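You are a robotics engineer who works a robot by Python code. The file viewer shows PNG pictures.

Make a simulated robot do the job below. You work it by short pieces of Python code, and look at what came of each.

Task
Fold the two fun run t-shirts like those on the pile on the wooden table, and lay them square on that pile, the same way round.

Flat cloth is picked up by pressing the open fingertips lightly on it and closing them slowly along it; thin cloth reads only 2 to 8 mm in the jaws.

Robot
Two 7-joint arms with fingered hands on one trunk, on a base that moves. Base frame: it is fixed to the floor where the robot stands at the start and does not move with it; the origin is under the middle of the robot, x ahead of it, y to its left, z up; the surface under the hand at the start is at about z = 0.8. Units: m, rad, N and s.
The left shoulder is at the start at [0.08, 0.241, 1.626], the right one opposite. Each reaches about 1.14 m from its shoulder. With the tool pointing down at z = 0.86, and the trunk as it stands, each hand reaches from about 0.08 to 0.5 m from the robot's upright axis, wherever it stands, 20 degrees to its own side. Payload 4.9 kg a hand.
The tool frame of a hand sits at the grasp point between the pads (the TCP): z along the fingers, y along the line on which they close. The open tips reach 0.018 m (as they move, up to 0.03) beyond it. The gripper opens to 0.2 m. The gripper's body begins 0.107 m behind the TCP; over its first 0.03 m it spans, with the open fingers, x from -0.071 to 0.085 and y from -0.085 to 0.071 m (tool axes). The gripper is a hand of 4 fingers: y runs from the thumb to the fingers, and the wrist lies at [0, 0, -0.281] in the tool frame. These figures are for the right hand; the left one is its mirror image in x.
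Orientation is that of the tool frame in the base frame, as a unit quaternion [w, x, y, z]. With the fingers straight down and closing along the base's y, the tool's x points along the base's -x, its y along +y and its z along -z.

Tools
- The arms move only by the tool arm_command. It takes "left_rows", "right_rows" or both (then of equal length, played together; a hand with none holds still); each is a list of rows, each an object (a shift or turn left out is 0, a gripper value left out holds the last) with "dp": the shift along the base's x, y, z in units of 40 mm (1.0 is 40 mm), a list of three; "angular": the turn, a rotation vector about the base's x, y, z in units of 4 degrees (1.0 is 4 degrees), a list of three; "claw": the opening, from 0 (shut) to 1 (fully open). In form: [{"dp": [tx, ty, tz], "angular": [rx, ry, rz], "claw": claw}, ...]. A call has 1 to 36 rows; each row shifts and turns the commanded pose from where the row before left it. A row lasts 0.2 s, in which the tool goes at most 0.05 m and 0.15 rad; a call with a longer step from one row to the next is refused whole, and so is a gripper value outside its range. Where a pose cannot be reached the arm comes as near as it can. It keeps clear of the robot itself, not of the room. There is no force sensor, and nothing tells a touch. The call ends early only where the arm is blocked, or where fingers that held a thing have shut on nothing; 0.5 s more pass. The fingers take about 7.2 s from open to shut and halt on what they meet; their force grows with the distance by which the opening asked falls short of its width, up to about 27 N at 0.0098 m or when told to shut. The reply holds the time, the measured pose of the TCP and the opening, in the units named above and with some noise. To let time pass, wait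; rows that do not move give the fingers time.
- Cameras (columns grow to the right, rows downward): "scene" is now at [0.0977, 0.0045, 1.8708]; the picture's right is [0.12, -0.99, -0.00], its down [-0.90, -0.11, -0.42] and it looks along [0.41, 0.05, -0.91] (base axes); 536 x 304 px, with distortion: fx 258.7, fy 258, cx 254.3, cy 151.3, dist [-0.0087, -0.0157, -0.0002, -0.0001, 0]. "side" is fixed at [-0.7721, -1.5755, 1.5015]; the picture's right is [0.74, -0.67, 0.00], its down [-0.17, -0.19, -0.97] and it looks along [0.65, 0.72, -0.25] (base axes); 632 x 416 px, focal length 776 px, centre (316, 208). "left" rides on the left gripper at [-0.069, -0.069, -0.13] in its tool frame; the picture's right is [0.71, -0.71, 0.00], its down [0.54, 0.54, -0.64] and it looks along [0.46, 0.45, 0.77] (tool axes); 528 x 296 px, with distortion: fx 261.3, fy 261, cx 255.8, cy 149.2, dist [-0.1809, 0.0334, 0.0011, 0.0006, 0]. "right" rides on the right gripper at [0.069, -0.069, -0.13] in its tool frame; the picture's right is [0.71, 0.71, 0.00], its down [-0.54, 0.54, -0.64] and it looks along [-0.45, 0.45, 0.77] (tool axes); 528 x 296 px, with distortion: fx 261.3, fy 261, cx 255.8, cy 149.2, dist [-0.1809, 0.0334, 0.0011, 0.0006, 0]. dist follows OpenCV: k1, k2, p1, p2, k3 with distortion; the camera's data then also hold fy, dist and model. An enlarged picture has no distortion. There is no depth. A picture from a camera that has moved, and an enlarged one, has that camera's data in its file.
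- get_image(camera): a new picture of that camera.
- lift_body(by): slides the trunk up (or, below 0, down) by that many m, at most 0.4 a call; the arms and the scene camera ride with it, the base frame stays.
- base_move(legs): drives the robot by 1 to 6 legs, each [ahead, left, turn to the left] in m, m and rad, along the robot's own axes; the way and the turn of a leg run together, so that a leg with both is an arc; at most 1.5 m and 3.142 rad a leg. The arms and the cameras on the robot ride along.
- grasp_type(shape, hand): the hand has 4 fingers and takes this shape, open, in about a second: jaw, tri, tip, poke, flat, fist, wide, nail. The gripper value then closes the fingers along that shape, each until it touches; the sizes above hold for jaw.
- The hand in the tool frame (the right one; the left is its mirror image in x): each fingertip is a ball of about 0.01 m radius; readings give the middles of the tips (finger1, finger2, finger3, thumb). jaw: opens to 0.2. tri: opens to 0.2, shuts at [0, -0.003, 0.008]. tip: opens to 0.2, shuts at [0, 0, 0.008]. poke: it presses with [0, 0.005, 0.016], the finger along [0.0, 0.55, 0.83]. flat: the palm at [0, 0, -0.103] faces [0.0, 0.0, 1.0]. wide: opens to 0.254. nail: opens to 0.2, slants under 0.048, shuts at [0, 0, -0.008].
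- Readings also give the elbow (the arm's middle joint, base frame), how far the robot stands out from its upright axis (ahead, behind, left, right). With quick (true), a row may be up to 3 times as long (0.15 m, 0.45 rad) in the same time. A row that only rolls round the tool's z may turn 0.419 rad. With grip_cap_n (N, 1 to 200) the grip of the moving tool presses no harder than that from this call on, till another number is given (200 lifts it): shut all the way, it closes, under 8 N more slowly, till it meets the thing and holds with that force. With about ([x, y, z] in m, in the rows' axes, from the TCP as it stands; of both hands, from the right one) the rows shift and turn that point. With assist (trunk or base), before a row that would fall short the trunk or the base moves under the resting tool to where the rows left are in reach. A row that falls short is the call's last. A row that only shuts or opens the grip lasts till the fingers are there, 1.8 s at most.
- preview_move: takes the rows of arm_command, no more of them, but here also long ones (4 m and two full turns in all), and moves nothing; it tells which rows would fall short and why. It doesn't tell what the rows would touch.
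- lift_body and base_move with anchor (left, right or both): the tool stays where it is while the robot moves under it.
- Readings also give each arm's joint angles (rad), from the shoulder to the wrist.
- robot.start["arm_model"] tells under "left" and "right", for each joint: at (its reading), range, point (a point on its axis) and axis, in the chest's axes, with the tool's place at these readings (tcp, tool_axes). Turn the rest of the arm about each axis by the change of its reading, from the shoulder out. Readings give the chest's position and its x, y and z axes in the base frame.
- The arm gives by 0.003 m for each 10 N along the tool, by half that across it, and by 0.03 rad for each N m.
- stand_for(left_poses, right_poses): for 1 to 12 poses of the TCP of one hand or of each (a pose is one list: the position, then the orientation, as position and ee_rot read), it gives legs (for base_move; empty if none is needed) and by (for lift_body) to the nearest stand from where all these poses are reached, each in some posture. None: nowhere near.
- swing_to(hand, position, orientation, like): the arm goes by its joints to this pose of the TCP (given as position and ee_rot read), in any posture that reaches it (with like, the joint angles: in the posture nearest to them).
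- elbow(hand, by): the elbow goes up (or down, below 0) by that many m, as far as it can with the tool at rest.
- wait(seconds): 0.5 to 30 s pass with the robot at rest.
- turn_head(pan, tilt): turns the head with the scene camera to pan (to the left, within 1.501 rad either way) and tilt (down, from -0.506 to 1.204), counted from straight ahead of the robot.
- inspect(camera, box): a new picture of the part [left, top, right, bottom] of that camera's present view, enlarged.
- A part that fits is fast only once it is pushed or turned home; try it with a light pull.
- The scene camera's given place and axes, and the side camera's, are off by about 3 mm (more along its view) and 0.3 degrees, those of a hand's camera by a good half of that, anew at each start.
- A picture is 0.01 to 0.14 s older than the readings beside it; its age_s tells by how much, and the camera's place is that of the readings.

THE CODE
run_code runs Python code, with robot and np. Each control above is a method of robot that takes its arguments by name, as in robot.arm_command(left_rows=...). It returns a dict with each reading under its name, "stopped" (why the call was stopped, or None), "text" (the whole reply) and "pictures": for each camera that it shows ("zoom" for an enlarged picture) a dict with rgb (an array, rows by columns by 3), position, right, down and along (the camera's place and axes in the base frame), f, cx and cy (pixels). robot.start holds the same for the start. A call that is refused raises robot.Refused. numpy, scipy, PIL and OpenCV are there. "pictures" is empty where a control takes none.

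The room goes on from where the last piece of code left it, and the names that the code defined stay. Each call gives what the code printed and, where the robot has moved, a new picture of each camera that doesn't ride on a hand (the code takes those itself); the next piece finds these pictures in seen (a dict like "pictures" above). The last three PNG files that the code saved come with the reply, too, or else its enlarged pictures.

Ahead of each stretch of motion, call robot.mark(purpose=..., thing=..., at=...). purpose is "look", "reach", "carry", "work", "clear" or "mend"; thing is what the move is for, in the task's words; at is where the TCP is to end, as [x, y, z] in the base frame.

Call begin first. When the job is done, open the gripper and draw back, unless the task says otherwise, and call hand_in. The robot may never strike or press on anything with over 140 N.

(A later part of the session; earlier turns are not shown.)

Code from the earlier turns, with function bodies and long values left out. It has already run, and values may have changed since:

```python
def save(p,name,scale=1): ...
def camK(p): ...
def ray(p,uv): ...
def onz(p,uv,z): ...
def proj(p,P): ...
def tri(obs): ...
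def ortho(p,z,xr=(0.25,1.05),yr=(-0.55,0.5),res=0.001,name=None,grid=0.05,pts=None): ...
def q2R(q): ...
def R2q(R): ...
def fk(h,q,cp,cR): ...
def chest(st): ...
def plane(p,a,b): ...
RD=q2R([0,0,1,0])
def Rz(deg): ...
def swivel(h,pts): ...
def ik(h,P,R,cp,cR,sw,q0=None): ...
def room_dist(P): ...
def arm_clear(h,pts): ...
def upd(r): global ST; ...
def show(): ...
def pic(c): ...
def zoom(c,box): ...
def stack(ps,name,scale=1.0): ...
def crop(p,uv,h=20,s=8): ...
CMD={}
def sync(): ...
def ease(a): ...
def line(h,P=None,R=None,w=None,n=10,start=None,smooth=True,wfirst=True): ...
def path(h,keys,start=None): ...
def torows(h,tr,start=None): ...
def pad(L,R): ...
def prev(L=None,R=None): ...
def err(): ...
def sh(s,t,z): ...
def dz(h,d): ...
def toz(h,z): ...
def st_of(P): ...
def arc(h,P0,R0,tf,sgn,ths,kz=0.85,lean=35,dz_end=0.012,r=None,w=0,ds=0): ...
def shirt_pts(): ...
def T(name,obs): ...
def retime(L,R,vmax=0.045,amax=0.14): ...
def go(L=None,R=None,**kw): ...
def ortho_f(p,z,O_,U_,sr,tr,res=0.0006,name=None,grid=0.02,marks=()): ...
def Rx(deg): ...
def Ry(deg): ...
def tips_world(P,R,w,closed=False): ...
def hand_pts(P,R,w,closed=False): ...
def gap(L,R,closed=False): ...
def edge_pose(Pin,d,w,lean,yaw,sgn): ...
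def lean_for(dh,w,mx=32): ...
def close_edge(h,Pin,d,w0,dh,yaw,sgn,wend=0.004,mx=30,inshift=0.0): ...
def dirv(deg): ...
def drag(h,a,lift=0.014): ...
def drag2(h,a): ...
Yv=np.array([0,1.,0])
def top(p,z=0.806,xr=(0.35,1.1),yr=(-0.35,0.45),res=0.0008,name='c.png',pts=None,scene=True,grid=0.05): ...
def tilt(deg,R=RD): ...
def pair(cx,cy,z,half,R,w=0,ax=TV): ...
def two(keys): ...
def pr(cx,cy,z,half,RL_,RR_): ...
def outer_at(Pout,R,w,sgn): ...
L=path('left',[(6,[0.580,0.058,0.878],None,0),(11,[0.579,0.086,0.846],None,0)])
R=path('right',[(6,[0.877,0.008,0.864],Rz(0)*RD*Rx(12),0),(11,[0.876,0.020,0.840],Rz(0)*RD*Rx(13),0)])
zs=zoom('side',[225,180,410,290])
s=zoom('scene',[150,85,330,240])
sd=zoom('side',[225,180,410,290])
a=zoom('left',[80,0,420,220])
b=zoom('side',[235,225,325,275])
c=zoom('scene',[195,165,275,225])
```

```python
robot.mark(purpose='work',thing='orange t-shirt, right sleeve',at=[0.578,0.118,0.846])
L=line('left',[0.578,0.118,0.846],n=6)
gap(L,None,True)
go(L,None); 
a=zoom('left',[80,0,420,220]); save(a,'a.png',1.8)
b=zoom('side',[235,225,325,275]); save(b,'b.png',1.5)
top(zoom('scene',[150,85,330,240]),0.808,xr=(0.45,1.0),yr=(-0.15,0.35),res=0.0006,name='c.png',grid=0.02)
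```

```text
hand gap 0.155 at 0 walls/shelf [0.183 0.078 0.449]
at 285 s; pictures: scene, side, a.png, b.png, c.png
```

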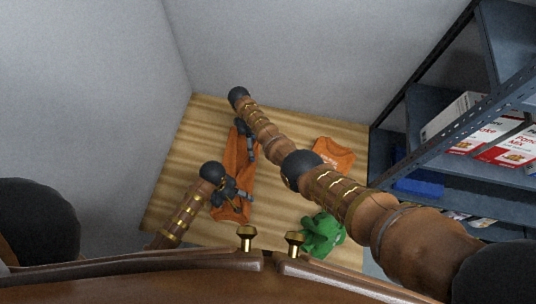

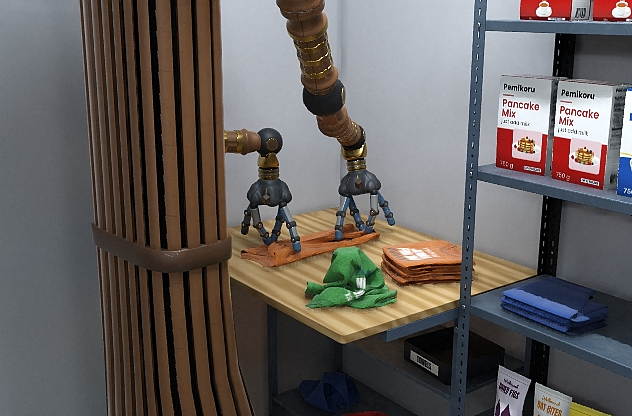

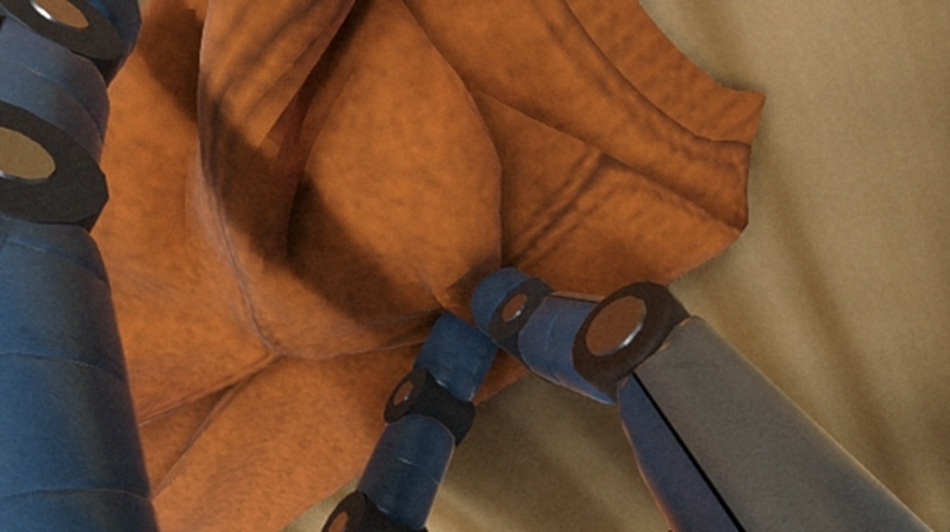

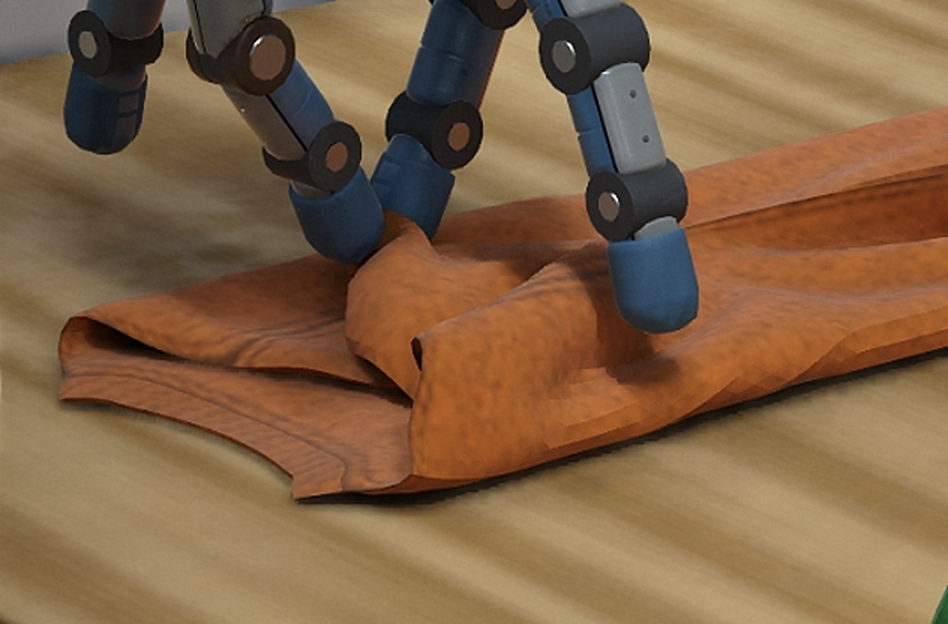

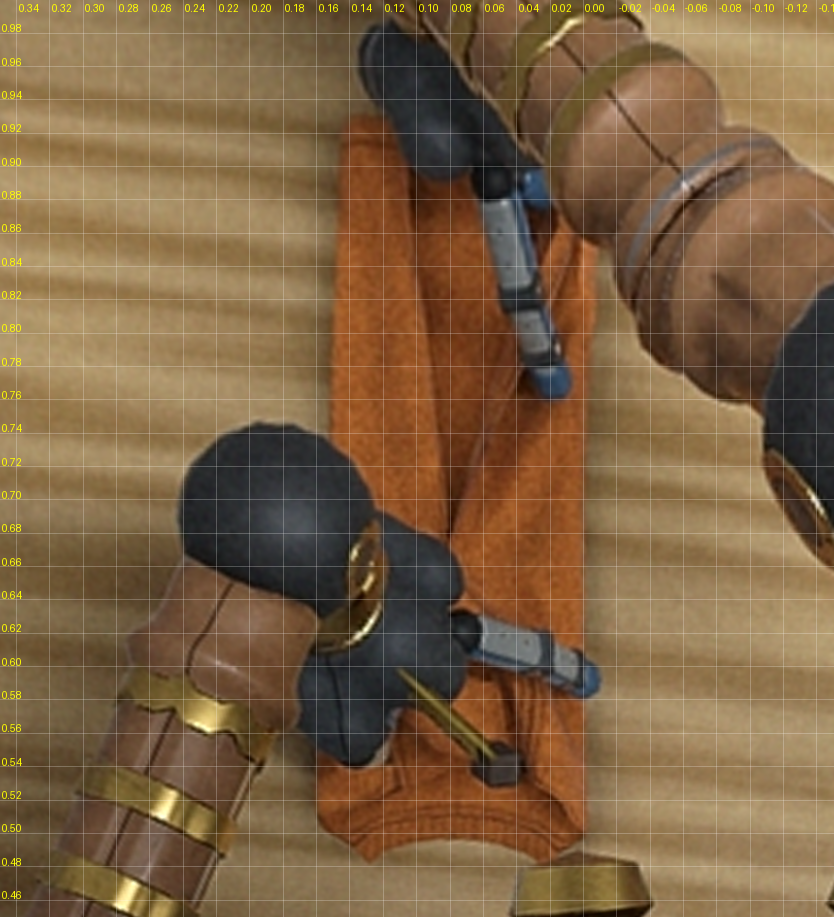

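```python
pl=zoom('left',[0,0,528,296])
top(pl,0.825,xr=(0.46,0.80),yr=(-0.06,0.24),res=0.0004,name='a.png',scene=False,grid=0.02)
pr_=zoom('right',[264,0,528,150]); save(pr_,'b.png',1.8)
save(pl,'c.png',2.2)
```

```text
at 288 s; pictures: a.png, b.png, c.png
```

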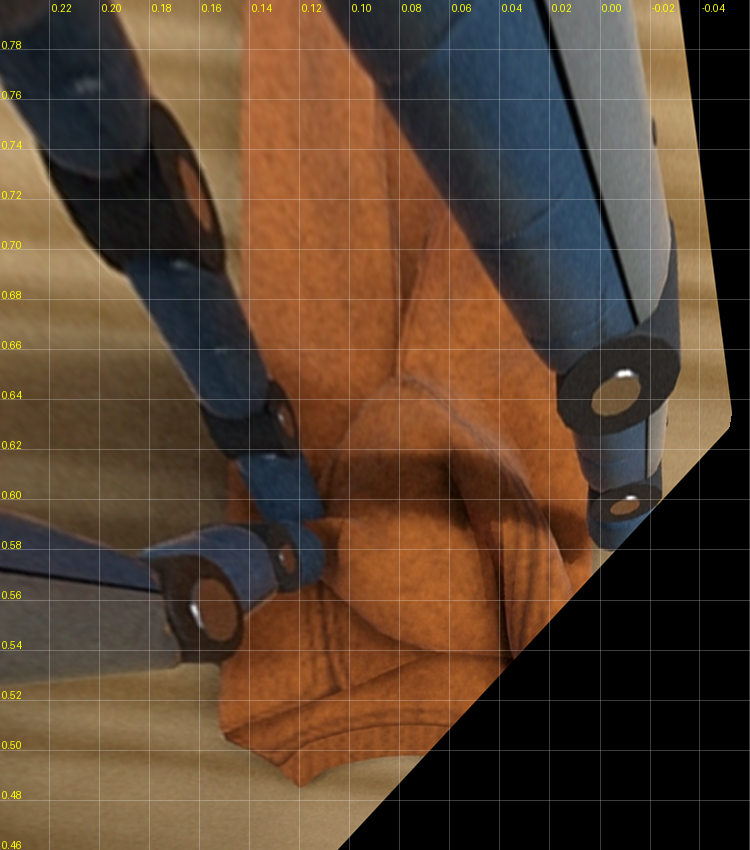

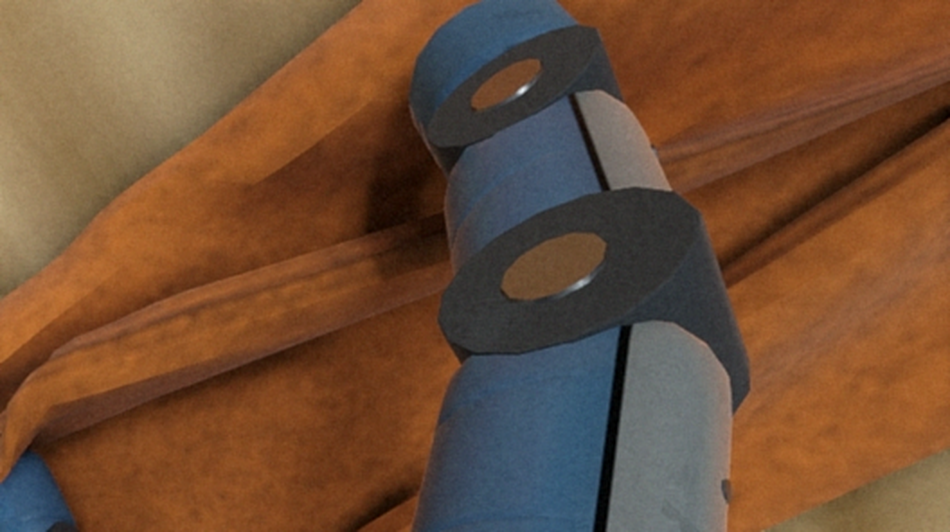

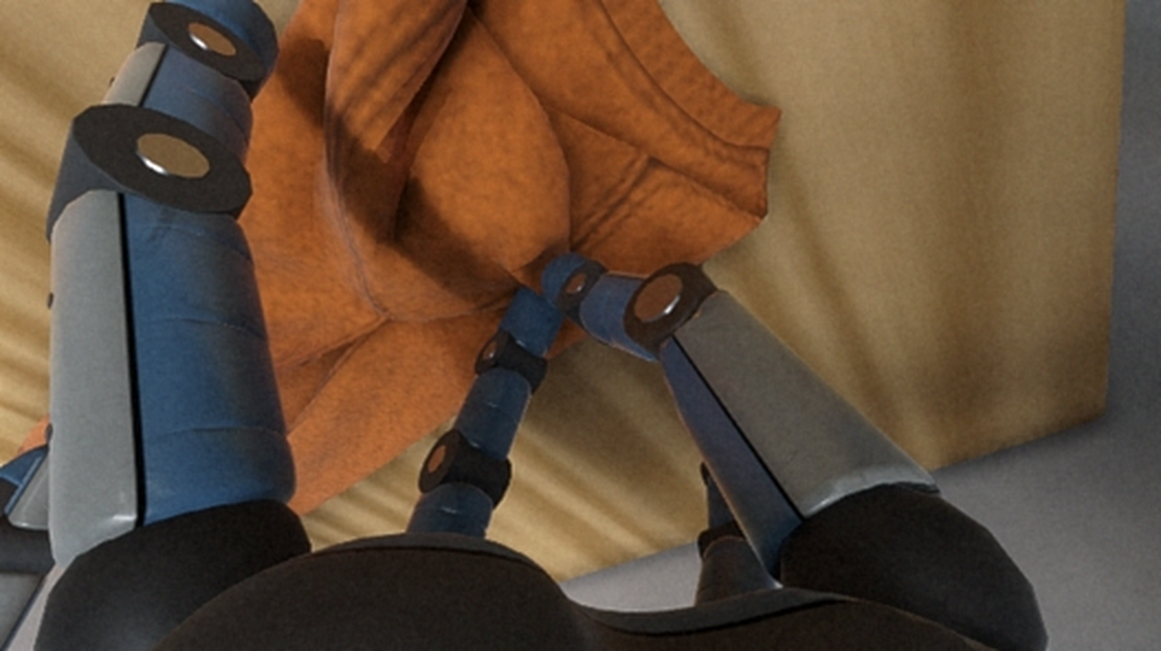

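```python
robot.mark(purpose='work',thing='orange t-shirt, right sleeve',at=[0.612,0.120,0.842])
L=line('left',[0.612,0.120,0.842],n=6)
R=line('right',[0.880,0.030,0.836],n=6)
gap(L,R,True); prev(L,R)
go(L,R); 
pl=zoom('left',[0,0,528,296])
top(pl,0.825,xr=(0.46,0.80),yr=(-0.06,0.24),res=0.0004,name='a.png',scene=False,grid=0.02)
b=zoom('side',[235,215,385,275]); save(b,'b.png',2)
save(zoom('right',[100,0,528,240]),'c.png',1.8)
```

```text
hand gap 0.129 at 5 walls/shelf [0.178 0.075 0.474]
every row is in reach
left fingertips at the last pose, as now bent (base frame): [[0.616, 0.005, 0.835], [0.623, 0.121, 0.83], [0.608, 0.235, 0.836], [0.606, 0.12, 0.833]]
right fingertips at the last pose, as now bent (base frame): [[0.766, 0.028, 0.83], [0.88, 0.035, 0.824], [0.997, 0.028, 0.831], [0.881, 0.017, 0.83]]
at 291 s; pictures: scene, side, a.png, b.png, c.png
```

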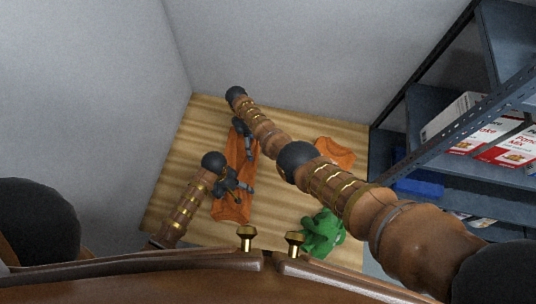

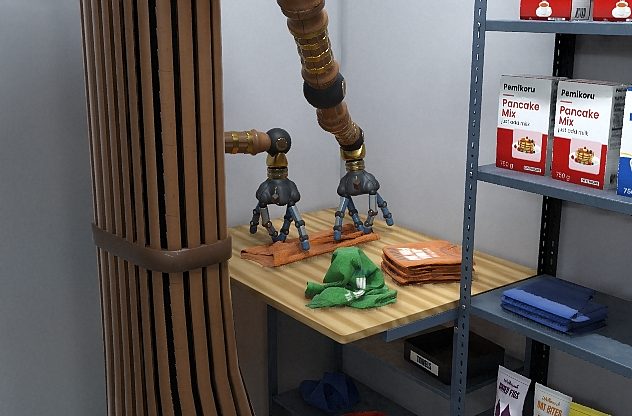

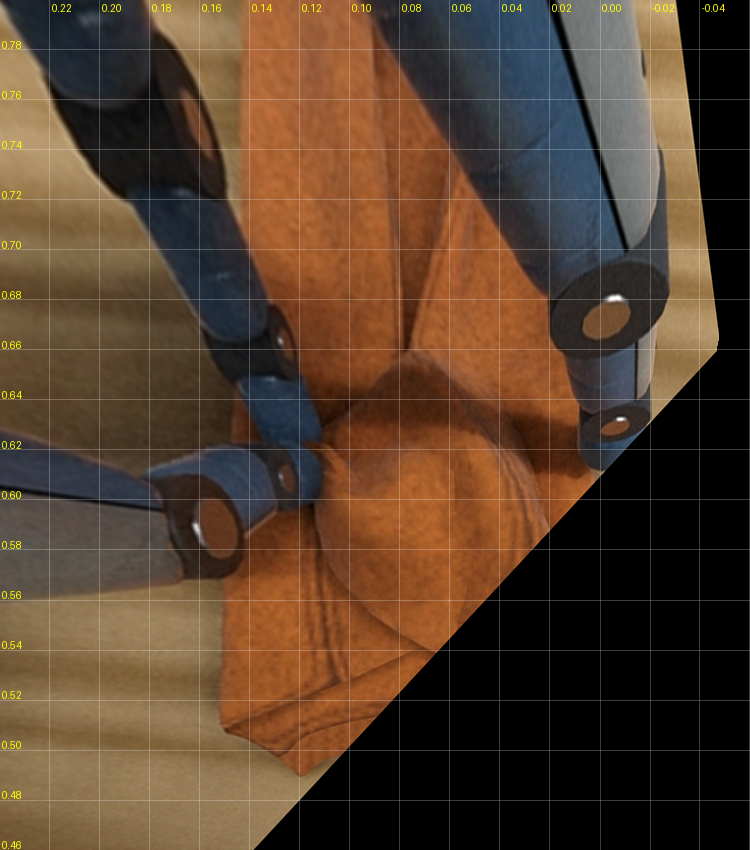

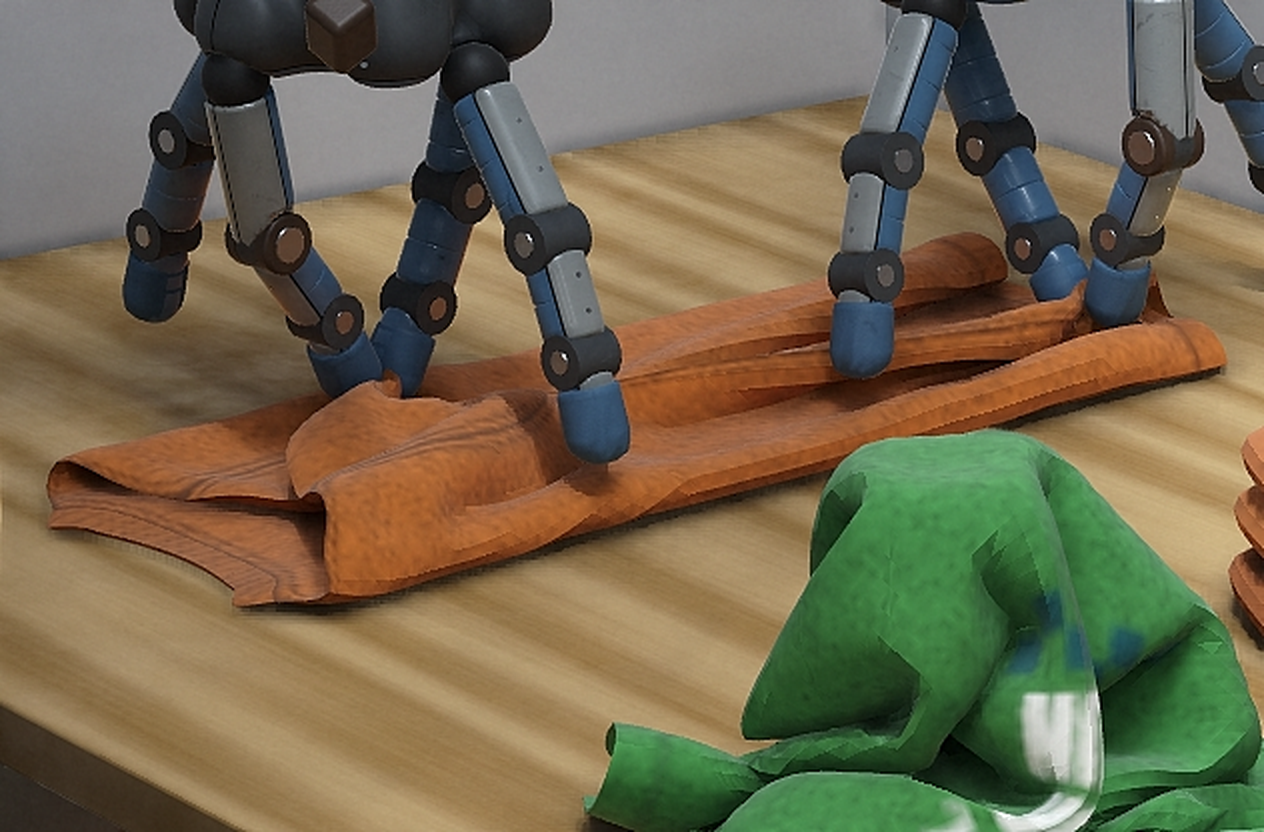

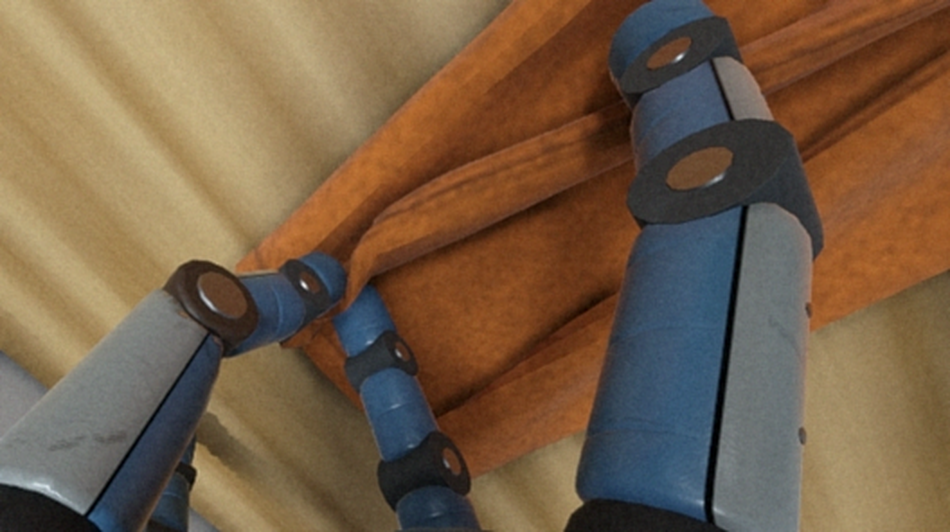

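```python
robot.mark(purpose='clear',thing='orange t-shirt',at=[0.58,0.14,0.91])
RL=CMD['left'][1]
L=path('left',[(4,[0.612,0.120,0.843],RL,0.028),(8,[0.606,0.128,0.885],RL,0.036),(20,[0.535,0.19,0.915],Rz(-20)*RD*Rx(12),0.042)])
R=path('right',[(4,[0.880,0.043,0.835],RD*Rx(6),0.026),(9,[0.876,0.066,0.835],RD*Rx(0),0.026),(13,[0.855,0.066,0.885],RD,0.036),(20,[0.74,-0.02,0.93],RD*Rx(-10),0.042)])
gap(L,R); 
if prev(L,R):
    go(L,R); 
    top(zoom('scene',[150,85,330,240]),0.808,xr=(0.45,1.0),yr=(-0.15,0.35),res=0.0006,name='c.png',grid=0.02)
    b=zoom('side',[235,215,385,275]); save(b,'b.png',2)
    stack([pic('left'),pic('right')],'a.png',1.6)
```

```text
hand gap 0.004 at 13 walls/shelf [0.14  0.045 0.377]
every row is in reach
left fingertips at the last pose, as now bent (base frame): [[0.643, 0.149, 0.908], [0.537, 0.198, 0.901], [0.427, 0.228, 0.909], [0.532, 0.183, 0.907]]
right fingertips at the last pose, as now bent (base frame): [[0.626, -0.019, 0.924], [0.74, -0.011, 0.92], [0.857, -0.02, 0.925], [0.741, -0.029, 0.919]]
at 296 s; pictures: scene, side, c.png, b.png, a.png
```

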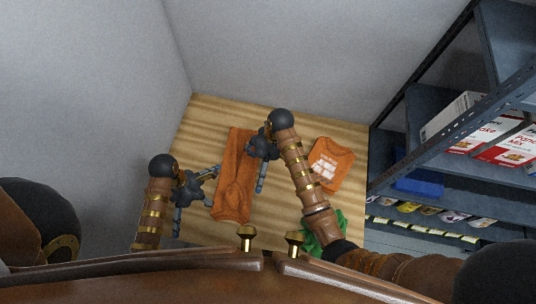

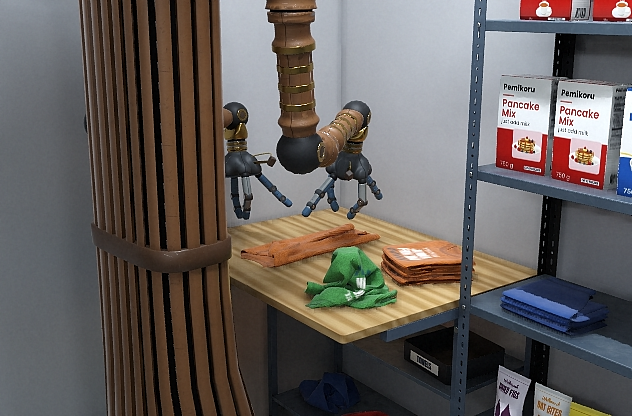

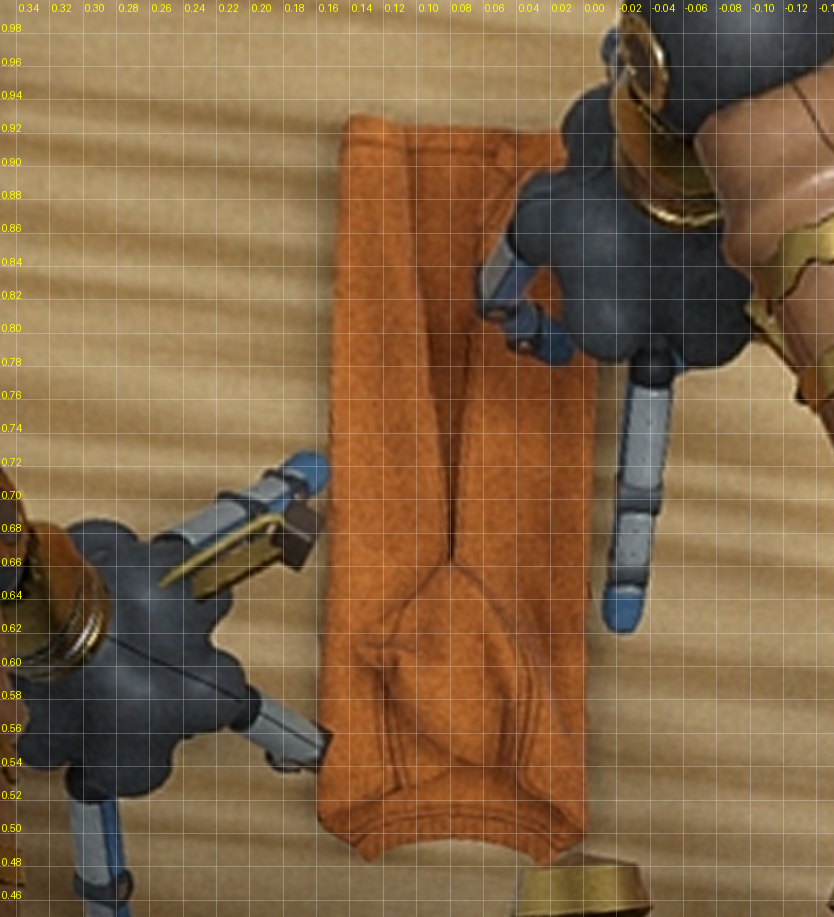

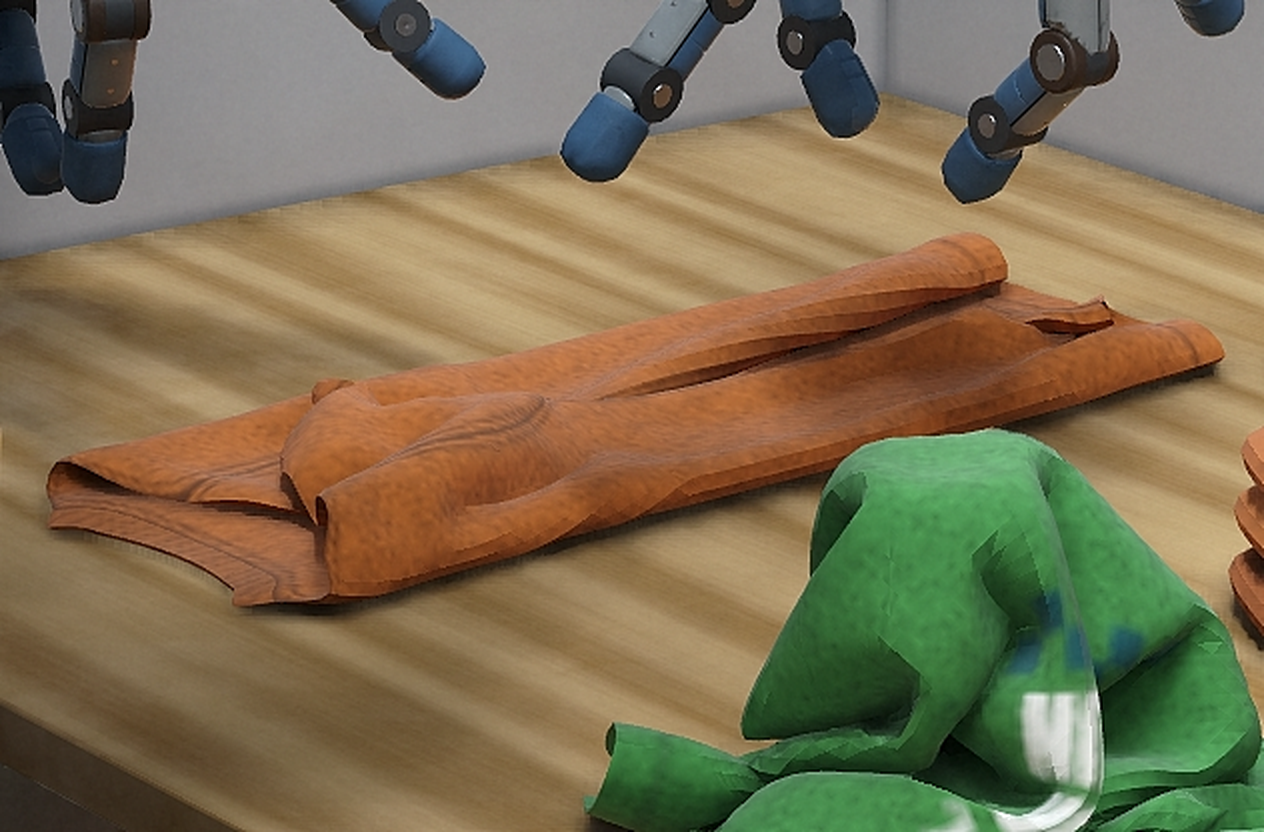

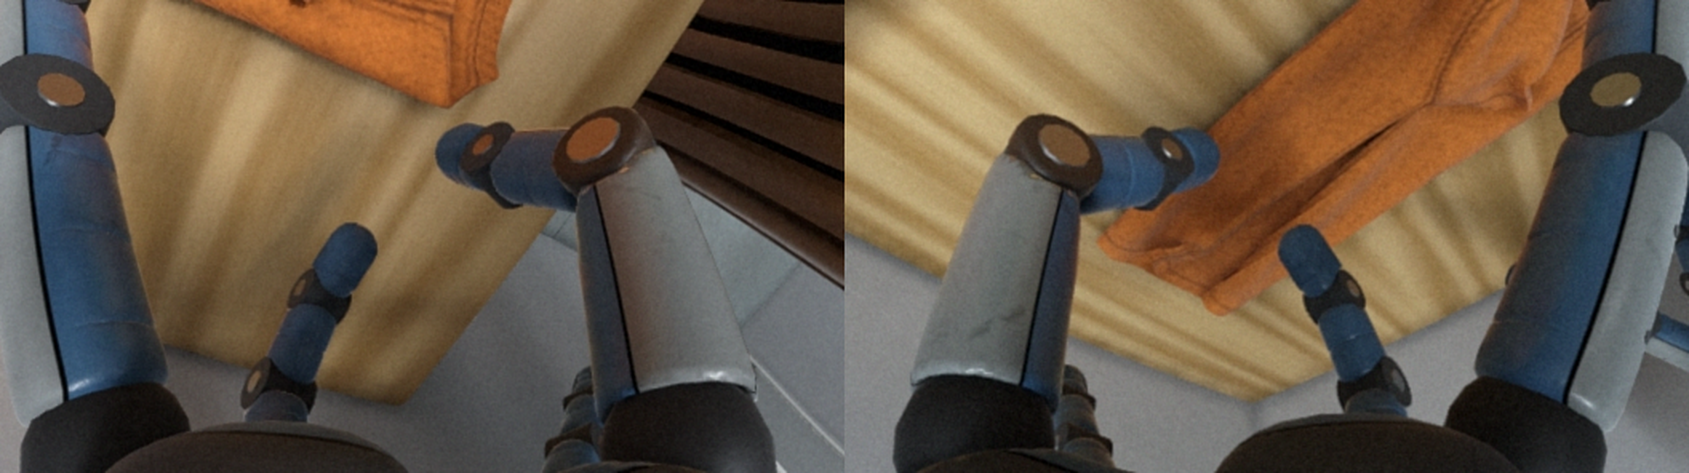

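```python
def hand_pts(P,R,w,closed=False):
    t=tips_world(P,R,w,closed); b=P+R.apply([[0.058,0,-0.11],[-0.058,0,-0.11],[0,0.058,-0.11],[0,-0.058,-0.11]])
    m=P+R.apply([[0,0.042+w*0.35,-0.045],[0,-0.042-w*0.35,-0.045]])
    return np.vstack([np.linspace(t[0],b[0],7),np.linspace(t[1],b[1],7),np.linspace(t[2],m[0],4),np.linspace(m[0],b[2],4),np.linspace(t[3],m[1],4),np.linspace(m[1],b[3],4)])
def gap(L,R,closed=False):
    L,R,n=pad(L or [CMD['left']],R or [CMD['right']]); g=[];wl=[]
    for l,r in zip(L,R):
        A=hand_pts(*l,closed);B=hand_pts(*r,closed)
        g.append(np.linalg.norm(A[:,None]-B[None],axis=2).min()-0.024)
        wl.append([d.min()-0.011 for d in room_dist(np.vstack([A,B]))])
    print('hand gap %.3f at %d'%(min(g),np.argmin(g)),'walls/shelf',np.min(wl,0).round(3))
    return min(g)>0.01 and np.min(wl)>0.012
def ok(L,R,closed=False):
    a=gap(L,R,closed); b=prev(L,R); return a and b
dh=0.005; w0=0.038
PinL=np.array([0.527,0.123,0.8145]); PinR=np.array([0.527,0.032,0.8145])
PL,RL=edge_pose(PinL,Yv,w0,lean_for(dh,w0),0,+1); PR,RR=edge_pose(PinR,-Yv,w0,lean_for(dh,w0),0,-1)
print(PL,PR)
up=np.array([0,0,1.0])
L=path('left',[(14,PL+up*0.04,RL,w0)]); R=path('right',[(8,[0.60,-0.02,0.905],RD*Rx(-8),w0),(14,PR+up*0.04,RR,w0)])
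robot.mark(purpose='reach',thing='orange t-shirt, shoulders',at=PL.tolist())
if ok(L,R):
    go(L,R)
    a=zoom('left',[100,0,440,220]); b=zoom('right',[88,0,428,220]); stack([a,b],'a.png',1.6)
    top(a,0.812,xr=(0.46,0.62),yr=(0.04,0.22),res=0.0003,name='b.png',scene=False,grid=0.01,pts=[PinL])
    top(b,0.812,xr=(0.46,0.62),yr=(-0.06,0.12),res=0.0003,name='c.png',scene=False,grid=0.01,pts=[PinR])
    cl=close_edge('left',PinL,Yv,w0,dh,0,1); cr=close_edge('right',PinR,-Yv,w0,dh,0,-1)
    ok([[PL,RL,w0]]+cl,[[PR,RR,w0]]+cr)
```

```text
[0.527      0.1525817  0.81997022] [0.527      0.0024183  0.81997022]
hand gap 0.024 at 13 walls/shelf [0.153 0.184 0.371]
every row is in reach
left fingertips at the last pose, as now bent (base frame): [[0.671, 0.154, 0.871], [0.528, 0.182, 0.85], [0.383, 0.154, 0.873], [0.528, 0.121, 0.855]]
right fingertips at the last pose, as now bent (base frame): [[0.381, 0.001, 0.874], [0.527, 0.033, 0.856], [0.673, 0.001, 0.874], [0.527, -0.028, 0.85]]
hand gap 0.021 at 4 walls/shelf [0.201 0.393 0.427]
every row is in reach
left fingertips at the last pose, as now bent (base frame): [[0.673, 0.139, 0.833], [0.528, 0.163, 0.806], [0.382, 0.139, 0.833], [0.528, 0.108, 0.818]]
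right fingertips at the last pose, as now bent (base frame): [[0.381, 0.016, 0.834], [0.527, 0.047, 0.819], [0.673, 0.015, 0.834], [0.527, -0.008, 0.807]]
at 300 s; pictures: scene, side, a.png, b.png, c.png
```

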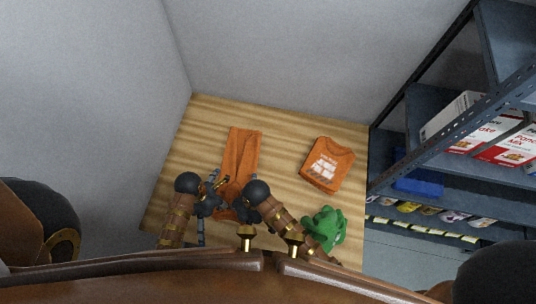

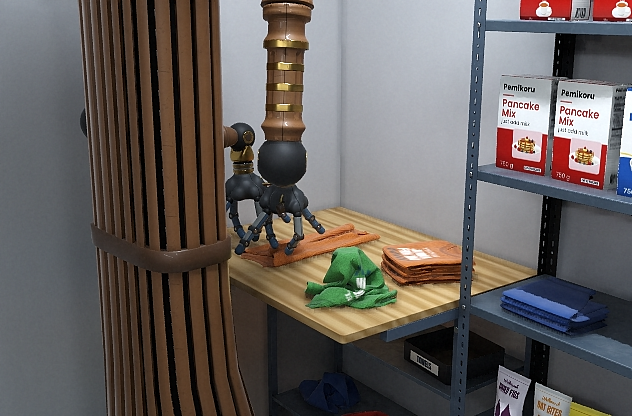

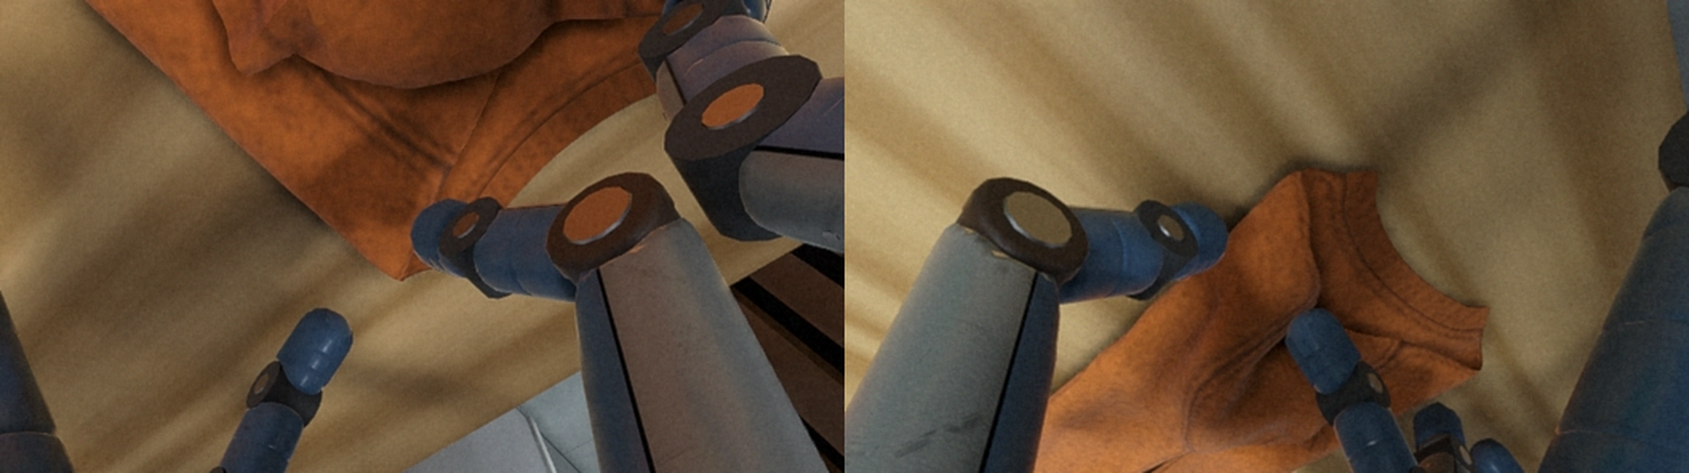

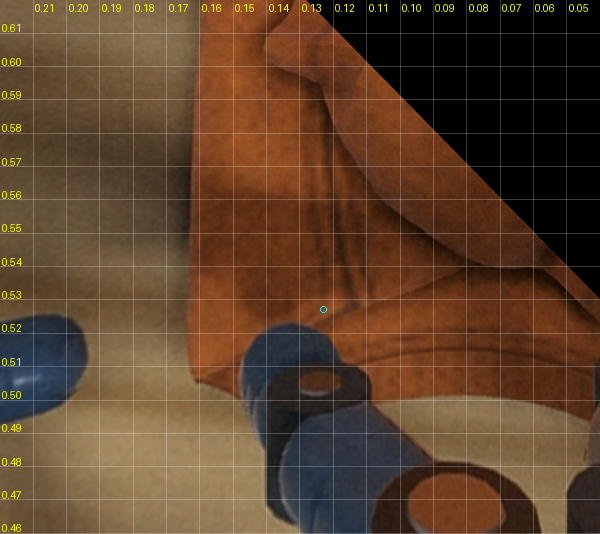

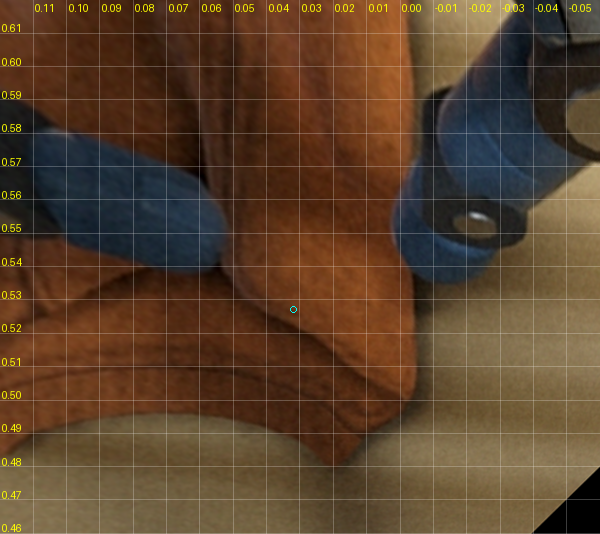

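```python
PinL=np.array([0.533,0.126,0.8145]); PinR=np.array([0.529,0.031,0.8148])
PL,RL=edge_pose(PinL,Yv,w0,lean_for(dh,w0),0,+1); PR,RR=edge_pose(PinR,-Yv,w0,lean_for(dh,w0),0,-1)
L=line('left',PL,RL,w0,n=6)+close_edge('left',PinL,Yv,w0,dh,0,1)
R=line('right',PR,RR,w0,n=6)+close_edge('right',PinR,-Yv,w0,dh,0,-1)
if ok(L,R):
    go(L,R); show()
    stack([zoom('left',[130,20,400,200]),zoom('right',[128,20,398,200])],'a.png',1.6)
    robot.mark(purpose='work',thing='orange t-shirt, half fold',at=[0.86,0.136,0.85])
    L=line('left',[0.555,0.140,0.875],RD*Rx(16),0,n=7); R=line('right',[0.551,0.018,0.875],RD*Rx(-16),0,n=7)
    if ok(L,R,True):
        go(L,R)
        stack([zoom('left',[130,20,400,200]),zoom('right',[128,20,398,200])],'b.png',1.6)
        save(zoom('side',[225,200,375,285]),'c.png',2)
```

```text
hand gap 0.024 at 0 walls/shelf [0.197 0.391 0.425]
every row is in reach
left fingertips at the last pose, as now bent (base frame): [[0.678, 0.142, 0.833], [0.533, 0.166, 0.806], [0.387, 0.142, 0.833], [0.533, 0.111, 0.818]]
right fingertips at the last pose, as now bent (base frame): [[0.383, 0.015, 0.834], [0.529, 0.046, 0.819], [0.675, 0.014, 0.834], [0.529, -0.009, 0.807]]
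left [0.5338 0.1401 0.822 ] w 0.0 zax [ 0.   -0.21 -0.98] q [-0.04 -0.5   0.03  1.89  0.22 -1.38  1.54] elb [0.134, 0.199, 1.214] sw 2 clr [0.18, 0.516, 0.643]
right [0.5294 0.0173 0.8236] w 0.0 zax [ 0.    0.21 -0.98] q [-0.68 -0.27 -0.13  1.73  0.11 -1.31 -0.78] elb [0.251, -0.337, 1.184] sw -3 clr [0.419, 0.498, 0.335]
t 303.6 base [0.2391, -0.0476, 0.001] chest [0.2362, -0.0484, 1.6258]
hand gap 0.031 at 0 walls/shelf [0.192 0.402 0.416]
every row is in reach
left fingertips at the last pose, as now bent (base frame): [[0.671, 0.139, 0.869], [0.554, 0.149, 0.863], [0.439, 0.139, 0.87], [0.555, 0.129, 0.867]]
right fingertips at the last pose, as now bent (base frame): [[0.433, 0.019, 0.871], [0.551, 0.027, 0.867], [0.674, 0.019, 0.872], [0.551, 0.009, 0.863]]
at 307 s; pictures: scene, side, a.png, b.png, c.png
```

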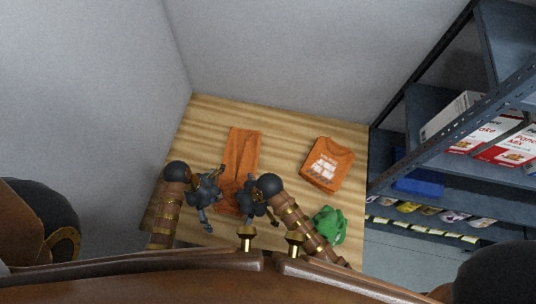

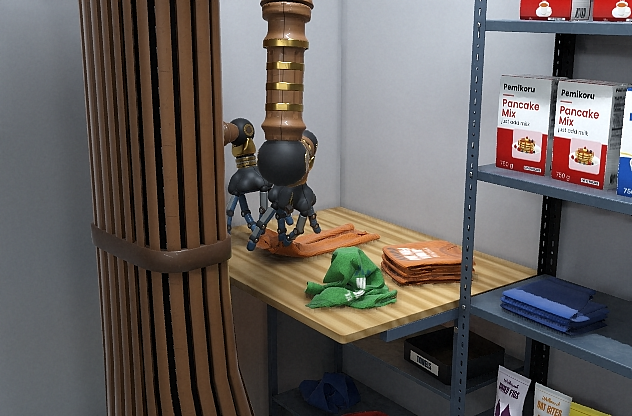

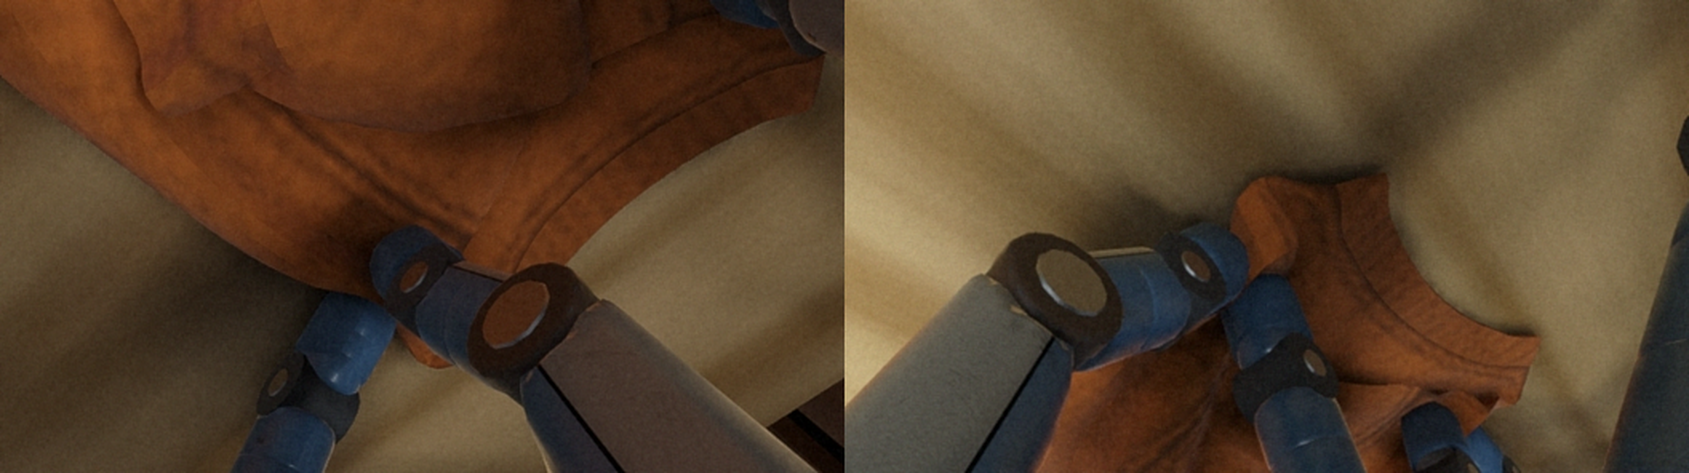

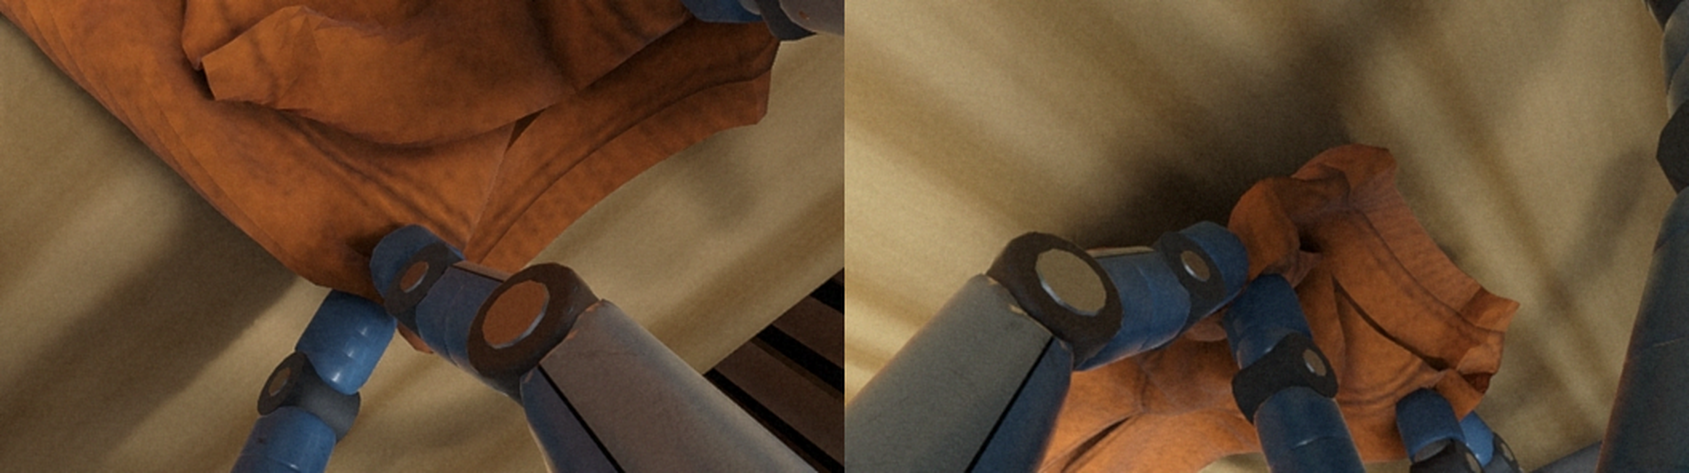

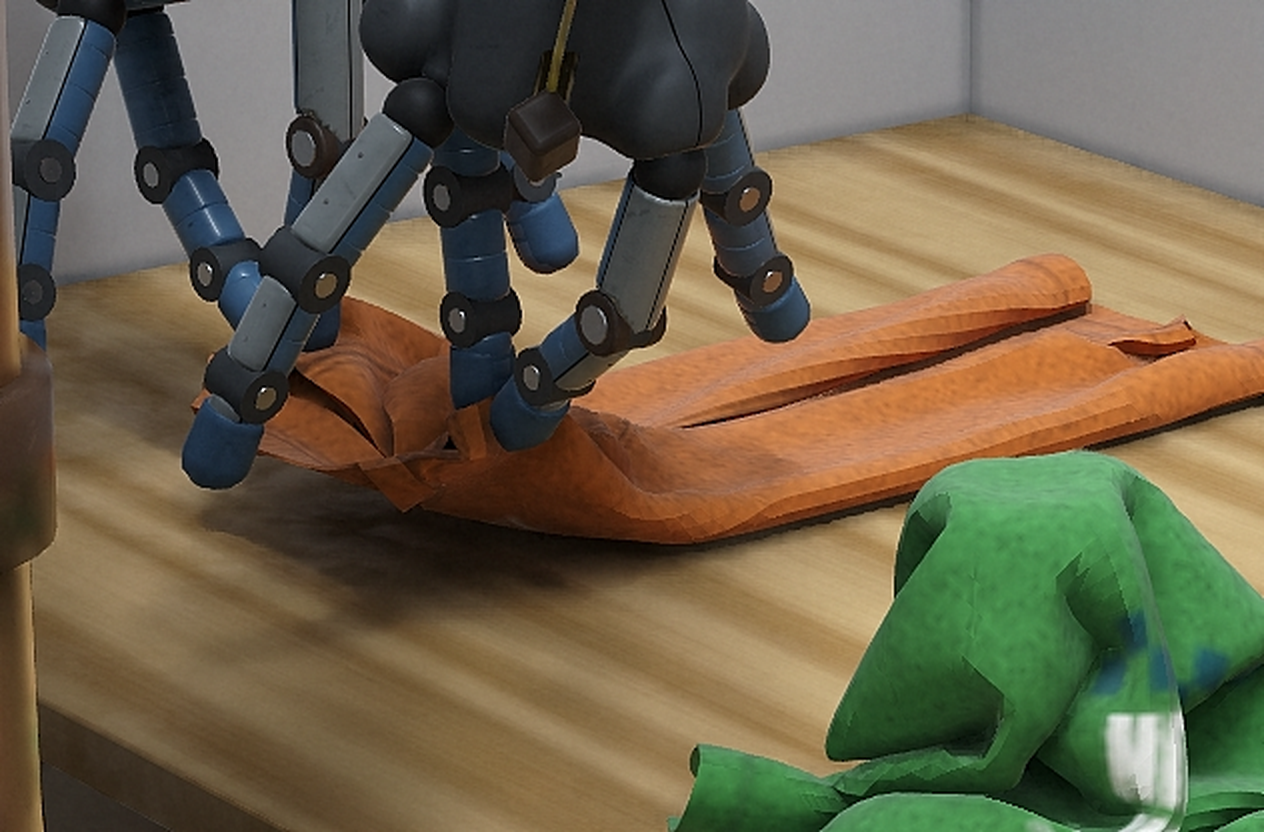

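```python
def both_keys(keys,yc,half,lean):
    Lk=[];Rk=[]
    for (n,x,z,p),y,hs,ln in zip(keys,yc,half,lean):
        Lk.append((n,[x+0.002,y+hs,z],Ry(p)*RD*Rx(ln),0)); Rk.append((n,[x-0.002,y-hs,z],Ry(p)*RD*Rx(-ln),0))
    return path('left',Lk),path('right',Rk)
print((Ry(10)*RD).apply([0,0,1]))
L,R=both_keys([(5,0.615,0.945,5),(10,0.705,0.972,12),(15,0.785,0.94,14),(20,0.832,0.885,14)],[0.078,0.076,0.074,0.072],[0.063,0.065,0.065,0.065],[16,16,16,16])
if ok(L,R,True):
    go(L,R)
    stack([pic('left'),pic('right')],'a.png',1.6)
    save(zoom('side',[255,195,405,280]),'b.png',2)
    top(zoom('scene',[150,85,330,240]),0.815,xr=(0.55,1.0),yr=(-0.1,0.26),res=0.0005,name='c.png',grid=0.02)
```

```text
[-0.17364818  0.         -0.98480775]
hand gap 0.042 at 0 walls/shelf [0.169 0.128 0.393]
left hand would fall short: row 13, 14, 15, 16, 17, 18, 19, 20 (row 13: joint 1 at its end (1 is at the shoulder); short by 0.02 m and 0.017 rad; another posture of the arm reaches the last pose; with assist the robot looks for a place from which the rows are in reach)
left fingertips at the last pose, as now bent (base frame): [[0.946, 0.135, 0.852], [0.831, 0.145, 0.874], [0.722, 0.135, 0.908], [0.832, 0.126, 0.877]]
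right fingertips at the last pose, as now bent (base frame): [[0.716, 0.008, 0.909], [0.828, 0.015, 0.877], [0.949, 0.008, 0.852], [0.827, -0.002, 0.873]]
at 310 s; pictures: scene, side
```

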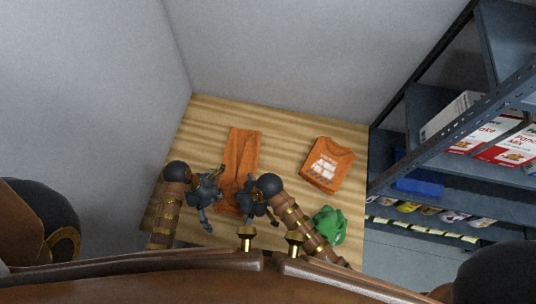

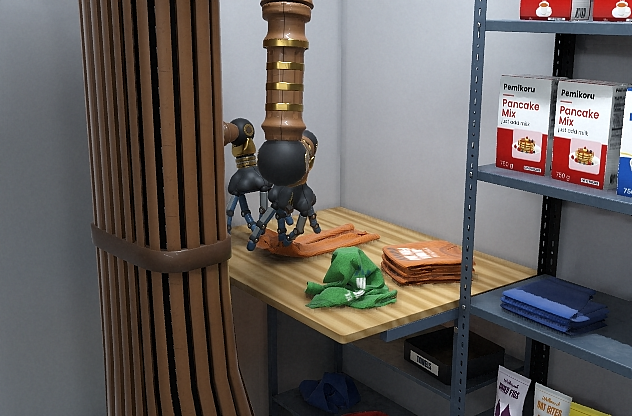

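```python
def pv(L=None,R=None):
    L,R,n=pad(L,R); kw={}
    if n>36:
        idx=np.unique(np.linspace(0,n-1,36).round().astype(int))
        L=[L[i] for i in idx] if L else L; R=[R[i] for i in idx] if R else R
    if L: kw['left_rows']=torows('left',L)
    if R: kw['right_rows']=torows('right',R)
    return robot.preview_move(**kw)['text'].split('\n')[0][:170]
show()
for pit in [(5,12,14,14),(0,0,0,0),(0,0,5,12)]:
  for ln in [12,16,22]:
    for ns in [(5,10,15,20),(7,14,21,28)]:
        L,R=both_keys([(ns[0],0.615,0.945,pit[0]),(ns[1],0.705,0.972,pit[1]),(ns[2],0.785,0.94,pit[2]),(ns[3],0.832,0.885,pit[3])],[0.078,0.076,0.074,0.072],[0.063,0.065,0.065,0.065],[ln]*4)
        print(pit,ln,ns,pv(L,R))
```

```text
left [0.5555 0.1403 0.8759] w 0.0 zax [-0.   -0.28 -0.96] q [-0.02 -0.48  0.06  1.99  0.31 -1.53  1.52] elb [0.145, 0.197, 1.21] sw 3 clr [0.16, 0.495, 0.657]
right [0.5517 0.0176 0.8761] w 0.0 zax [-0.    0.27 -0.96] q [-0.69 -0.28 -0.06  1.86  0.19 -1.39 -0.83] elb [0.25, -0.341, 1.185] sw -1 clr [0.435, 0.474, 0.334]
t 306.1 base [0.2391, -0.0476, 0.001] chest [0.237, -0.0484, 1.6258]
(5, 12, 14, 14) 12 (5, 10, 15, 20) left hand would fall short: row 12, 13, 14, 15, 16, 17, 18, 19 (row 12: joint 1 at its end (1 is at the shoulder); short by 0.01 m and 0.0 rad; another posture of the arm
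(5, 12, 14, 14) 12 (7, 14, 21, 28) left hand would fall short: row 17, 18, 19, 20, 21, 22, 23, 24, 25, 26, 27 (row 17: joint 1 at its end (1 is at the shoulder); short by 0.015 m and 0.0 rad; another postu
(5, 12, 14, 14) 16 (5, 10, 15, 20) left hand would fall short: row 13, 14, 15, 16, 17, 18, 19, 20 (row 13: joint 1 at its end (1 is at the shoulder); short by 0.02 m and 0.017 rad; another posture of the a
(5, 12, 14, 14) 16 (7, 14, 21, 28) left hand would fall short: row 17, 18, 19, 20, 21, 22, 23, 24, 25, 26, 27 (row 17: joint 1 at its end (1 is at the shoulder); short by 0.007 m and 0.0 rad; another postu
(5, 12, 14, 14) 22 (5, 10, 15, 20) every row is in reach
(5, 12, 14, 14) 22 (7, 14, 21, 28) every row is in reach
(0, 0, 0, 0) 12 (5, 10, 15, 20) every row is in reach
(0, 0, 0, 0) 12 (7, 14, 21, 28) every row is in reach
(0, 0, 0, 0) 16 (5, 10, 15, 20) every row is in reach
(0, 0, 0, 0) 16 (7, 14, 21, 28) every row is in reach
(0, 0, 0, 0) 22 (5, 10, 15, 20) every row is in reach
(0, 0, 0, 0) 22 (7, 14, 21, 28) every row is in reach
(0, 0, 5, 12) 12 (5, 10, 15, 20) every row is in reach
(0, 0, 5, 12) 12 (7, 14, 21, 28) every row is in reach
(0, 0, 5, 12) 16 (5, 10, 15, 20) every row is in reach
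(0, 0, 5, 12) 16 (7, 14, 21, 28) every row is in reach
(0, 0, 5, 12) 22 (5, 10, 15, 20) every row is in reach
(0, 0, 5, 12) 22 (7, 14, 21, 28) every row is in reach
at 312 s; pictures: scene, side
```

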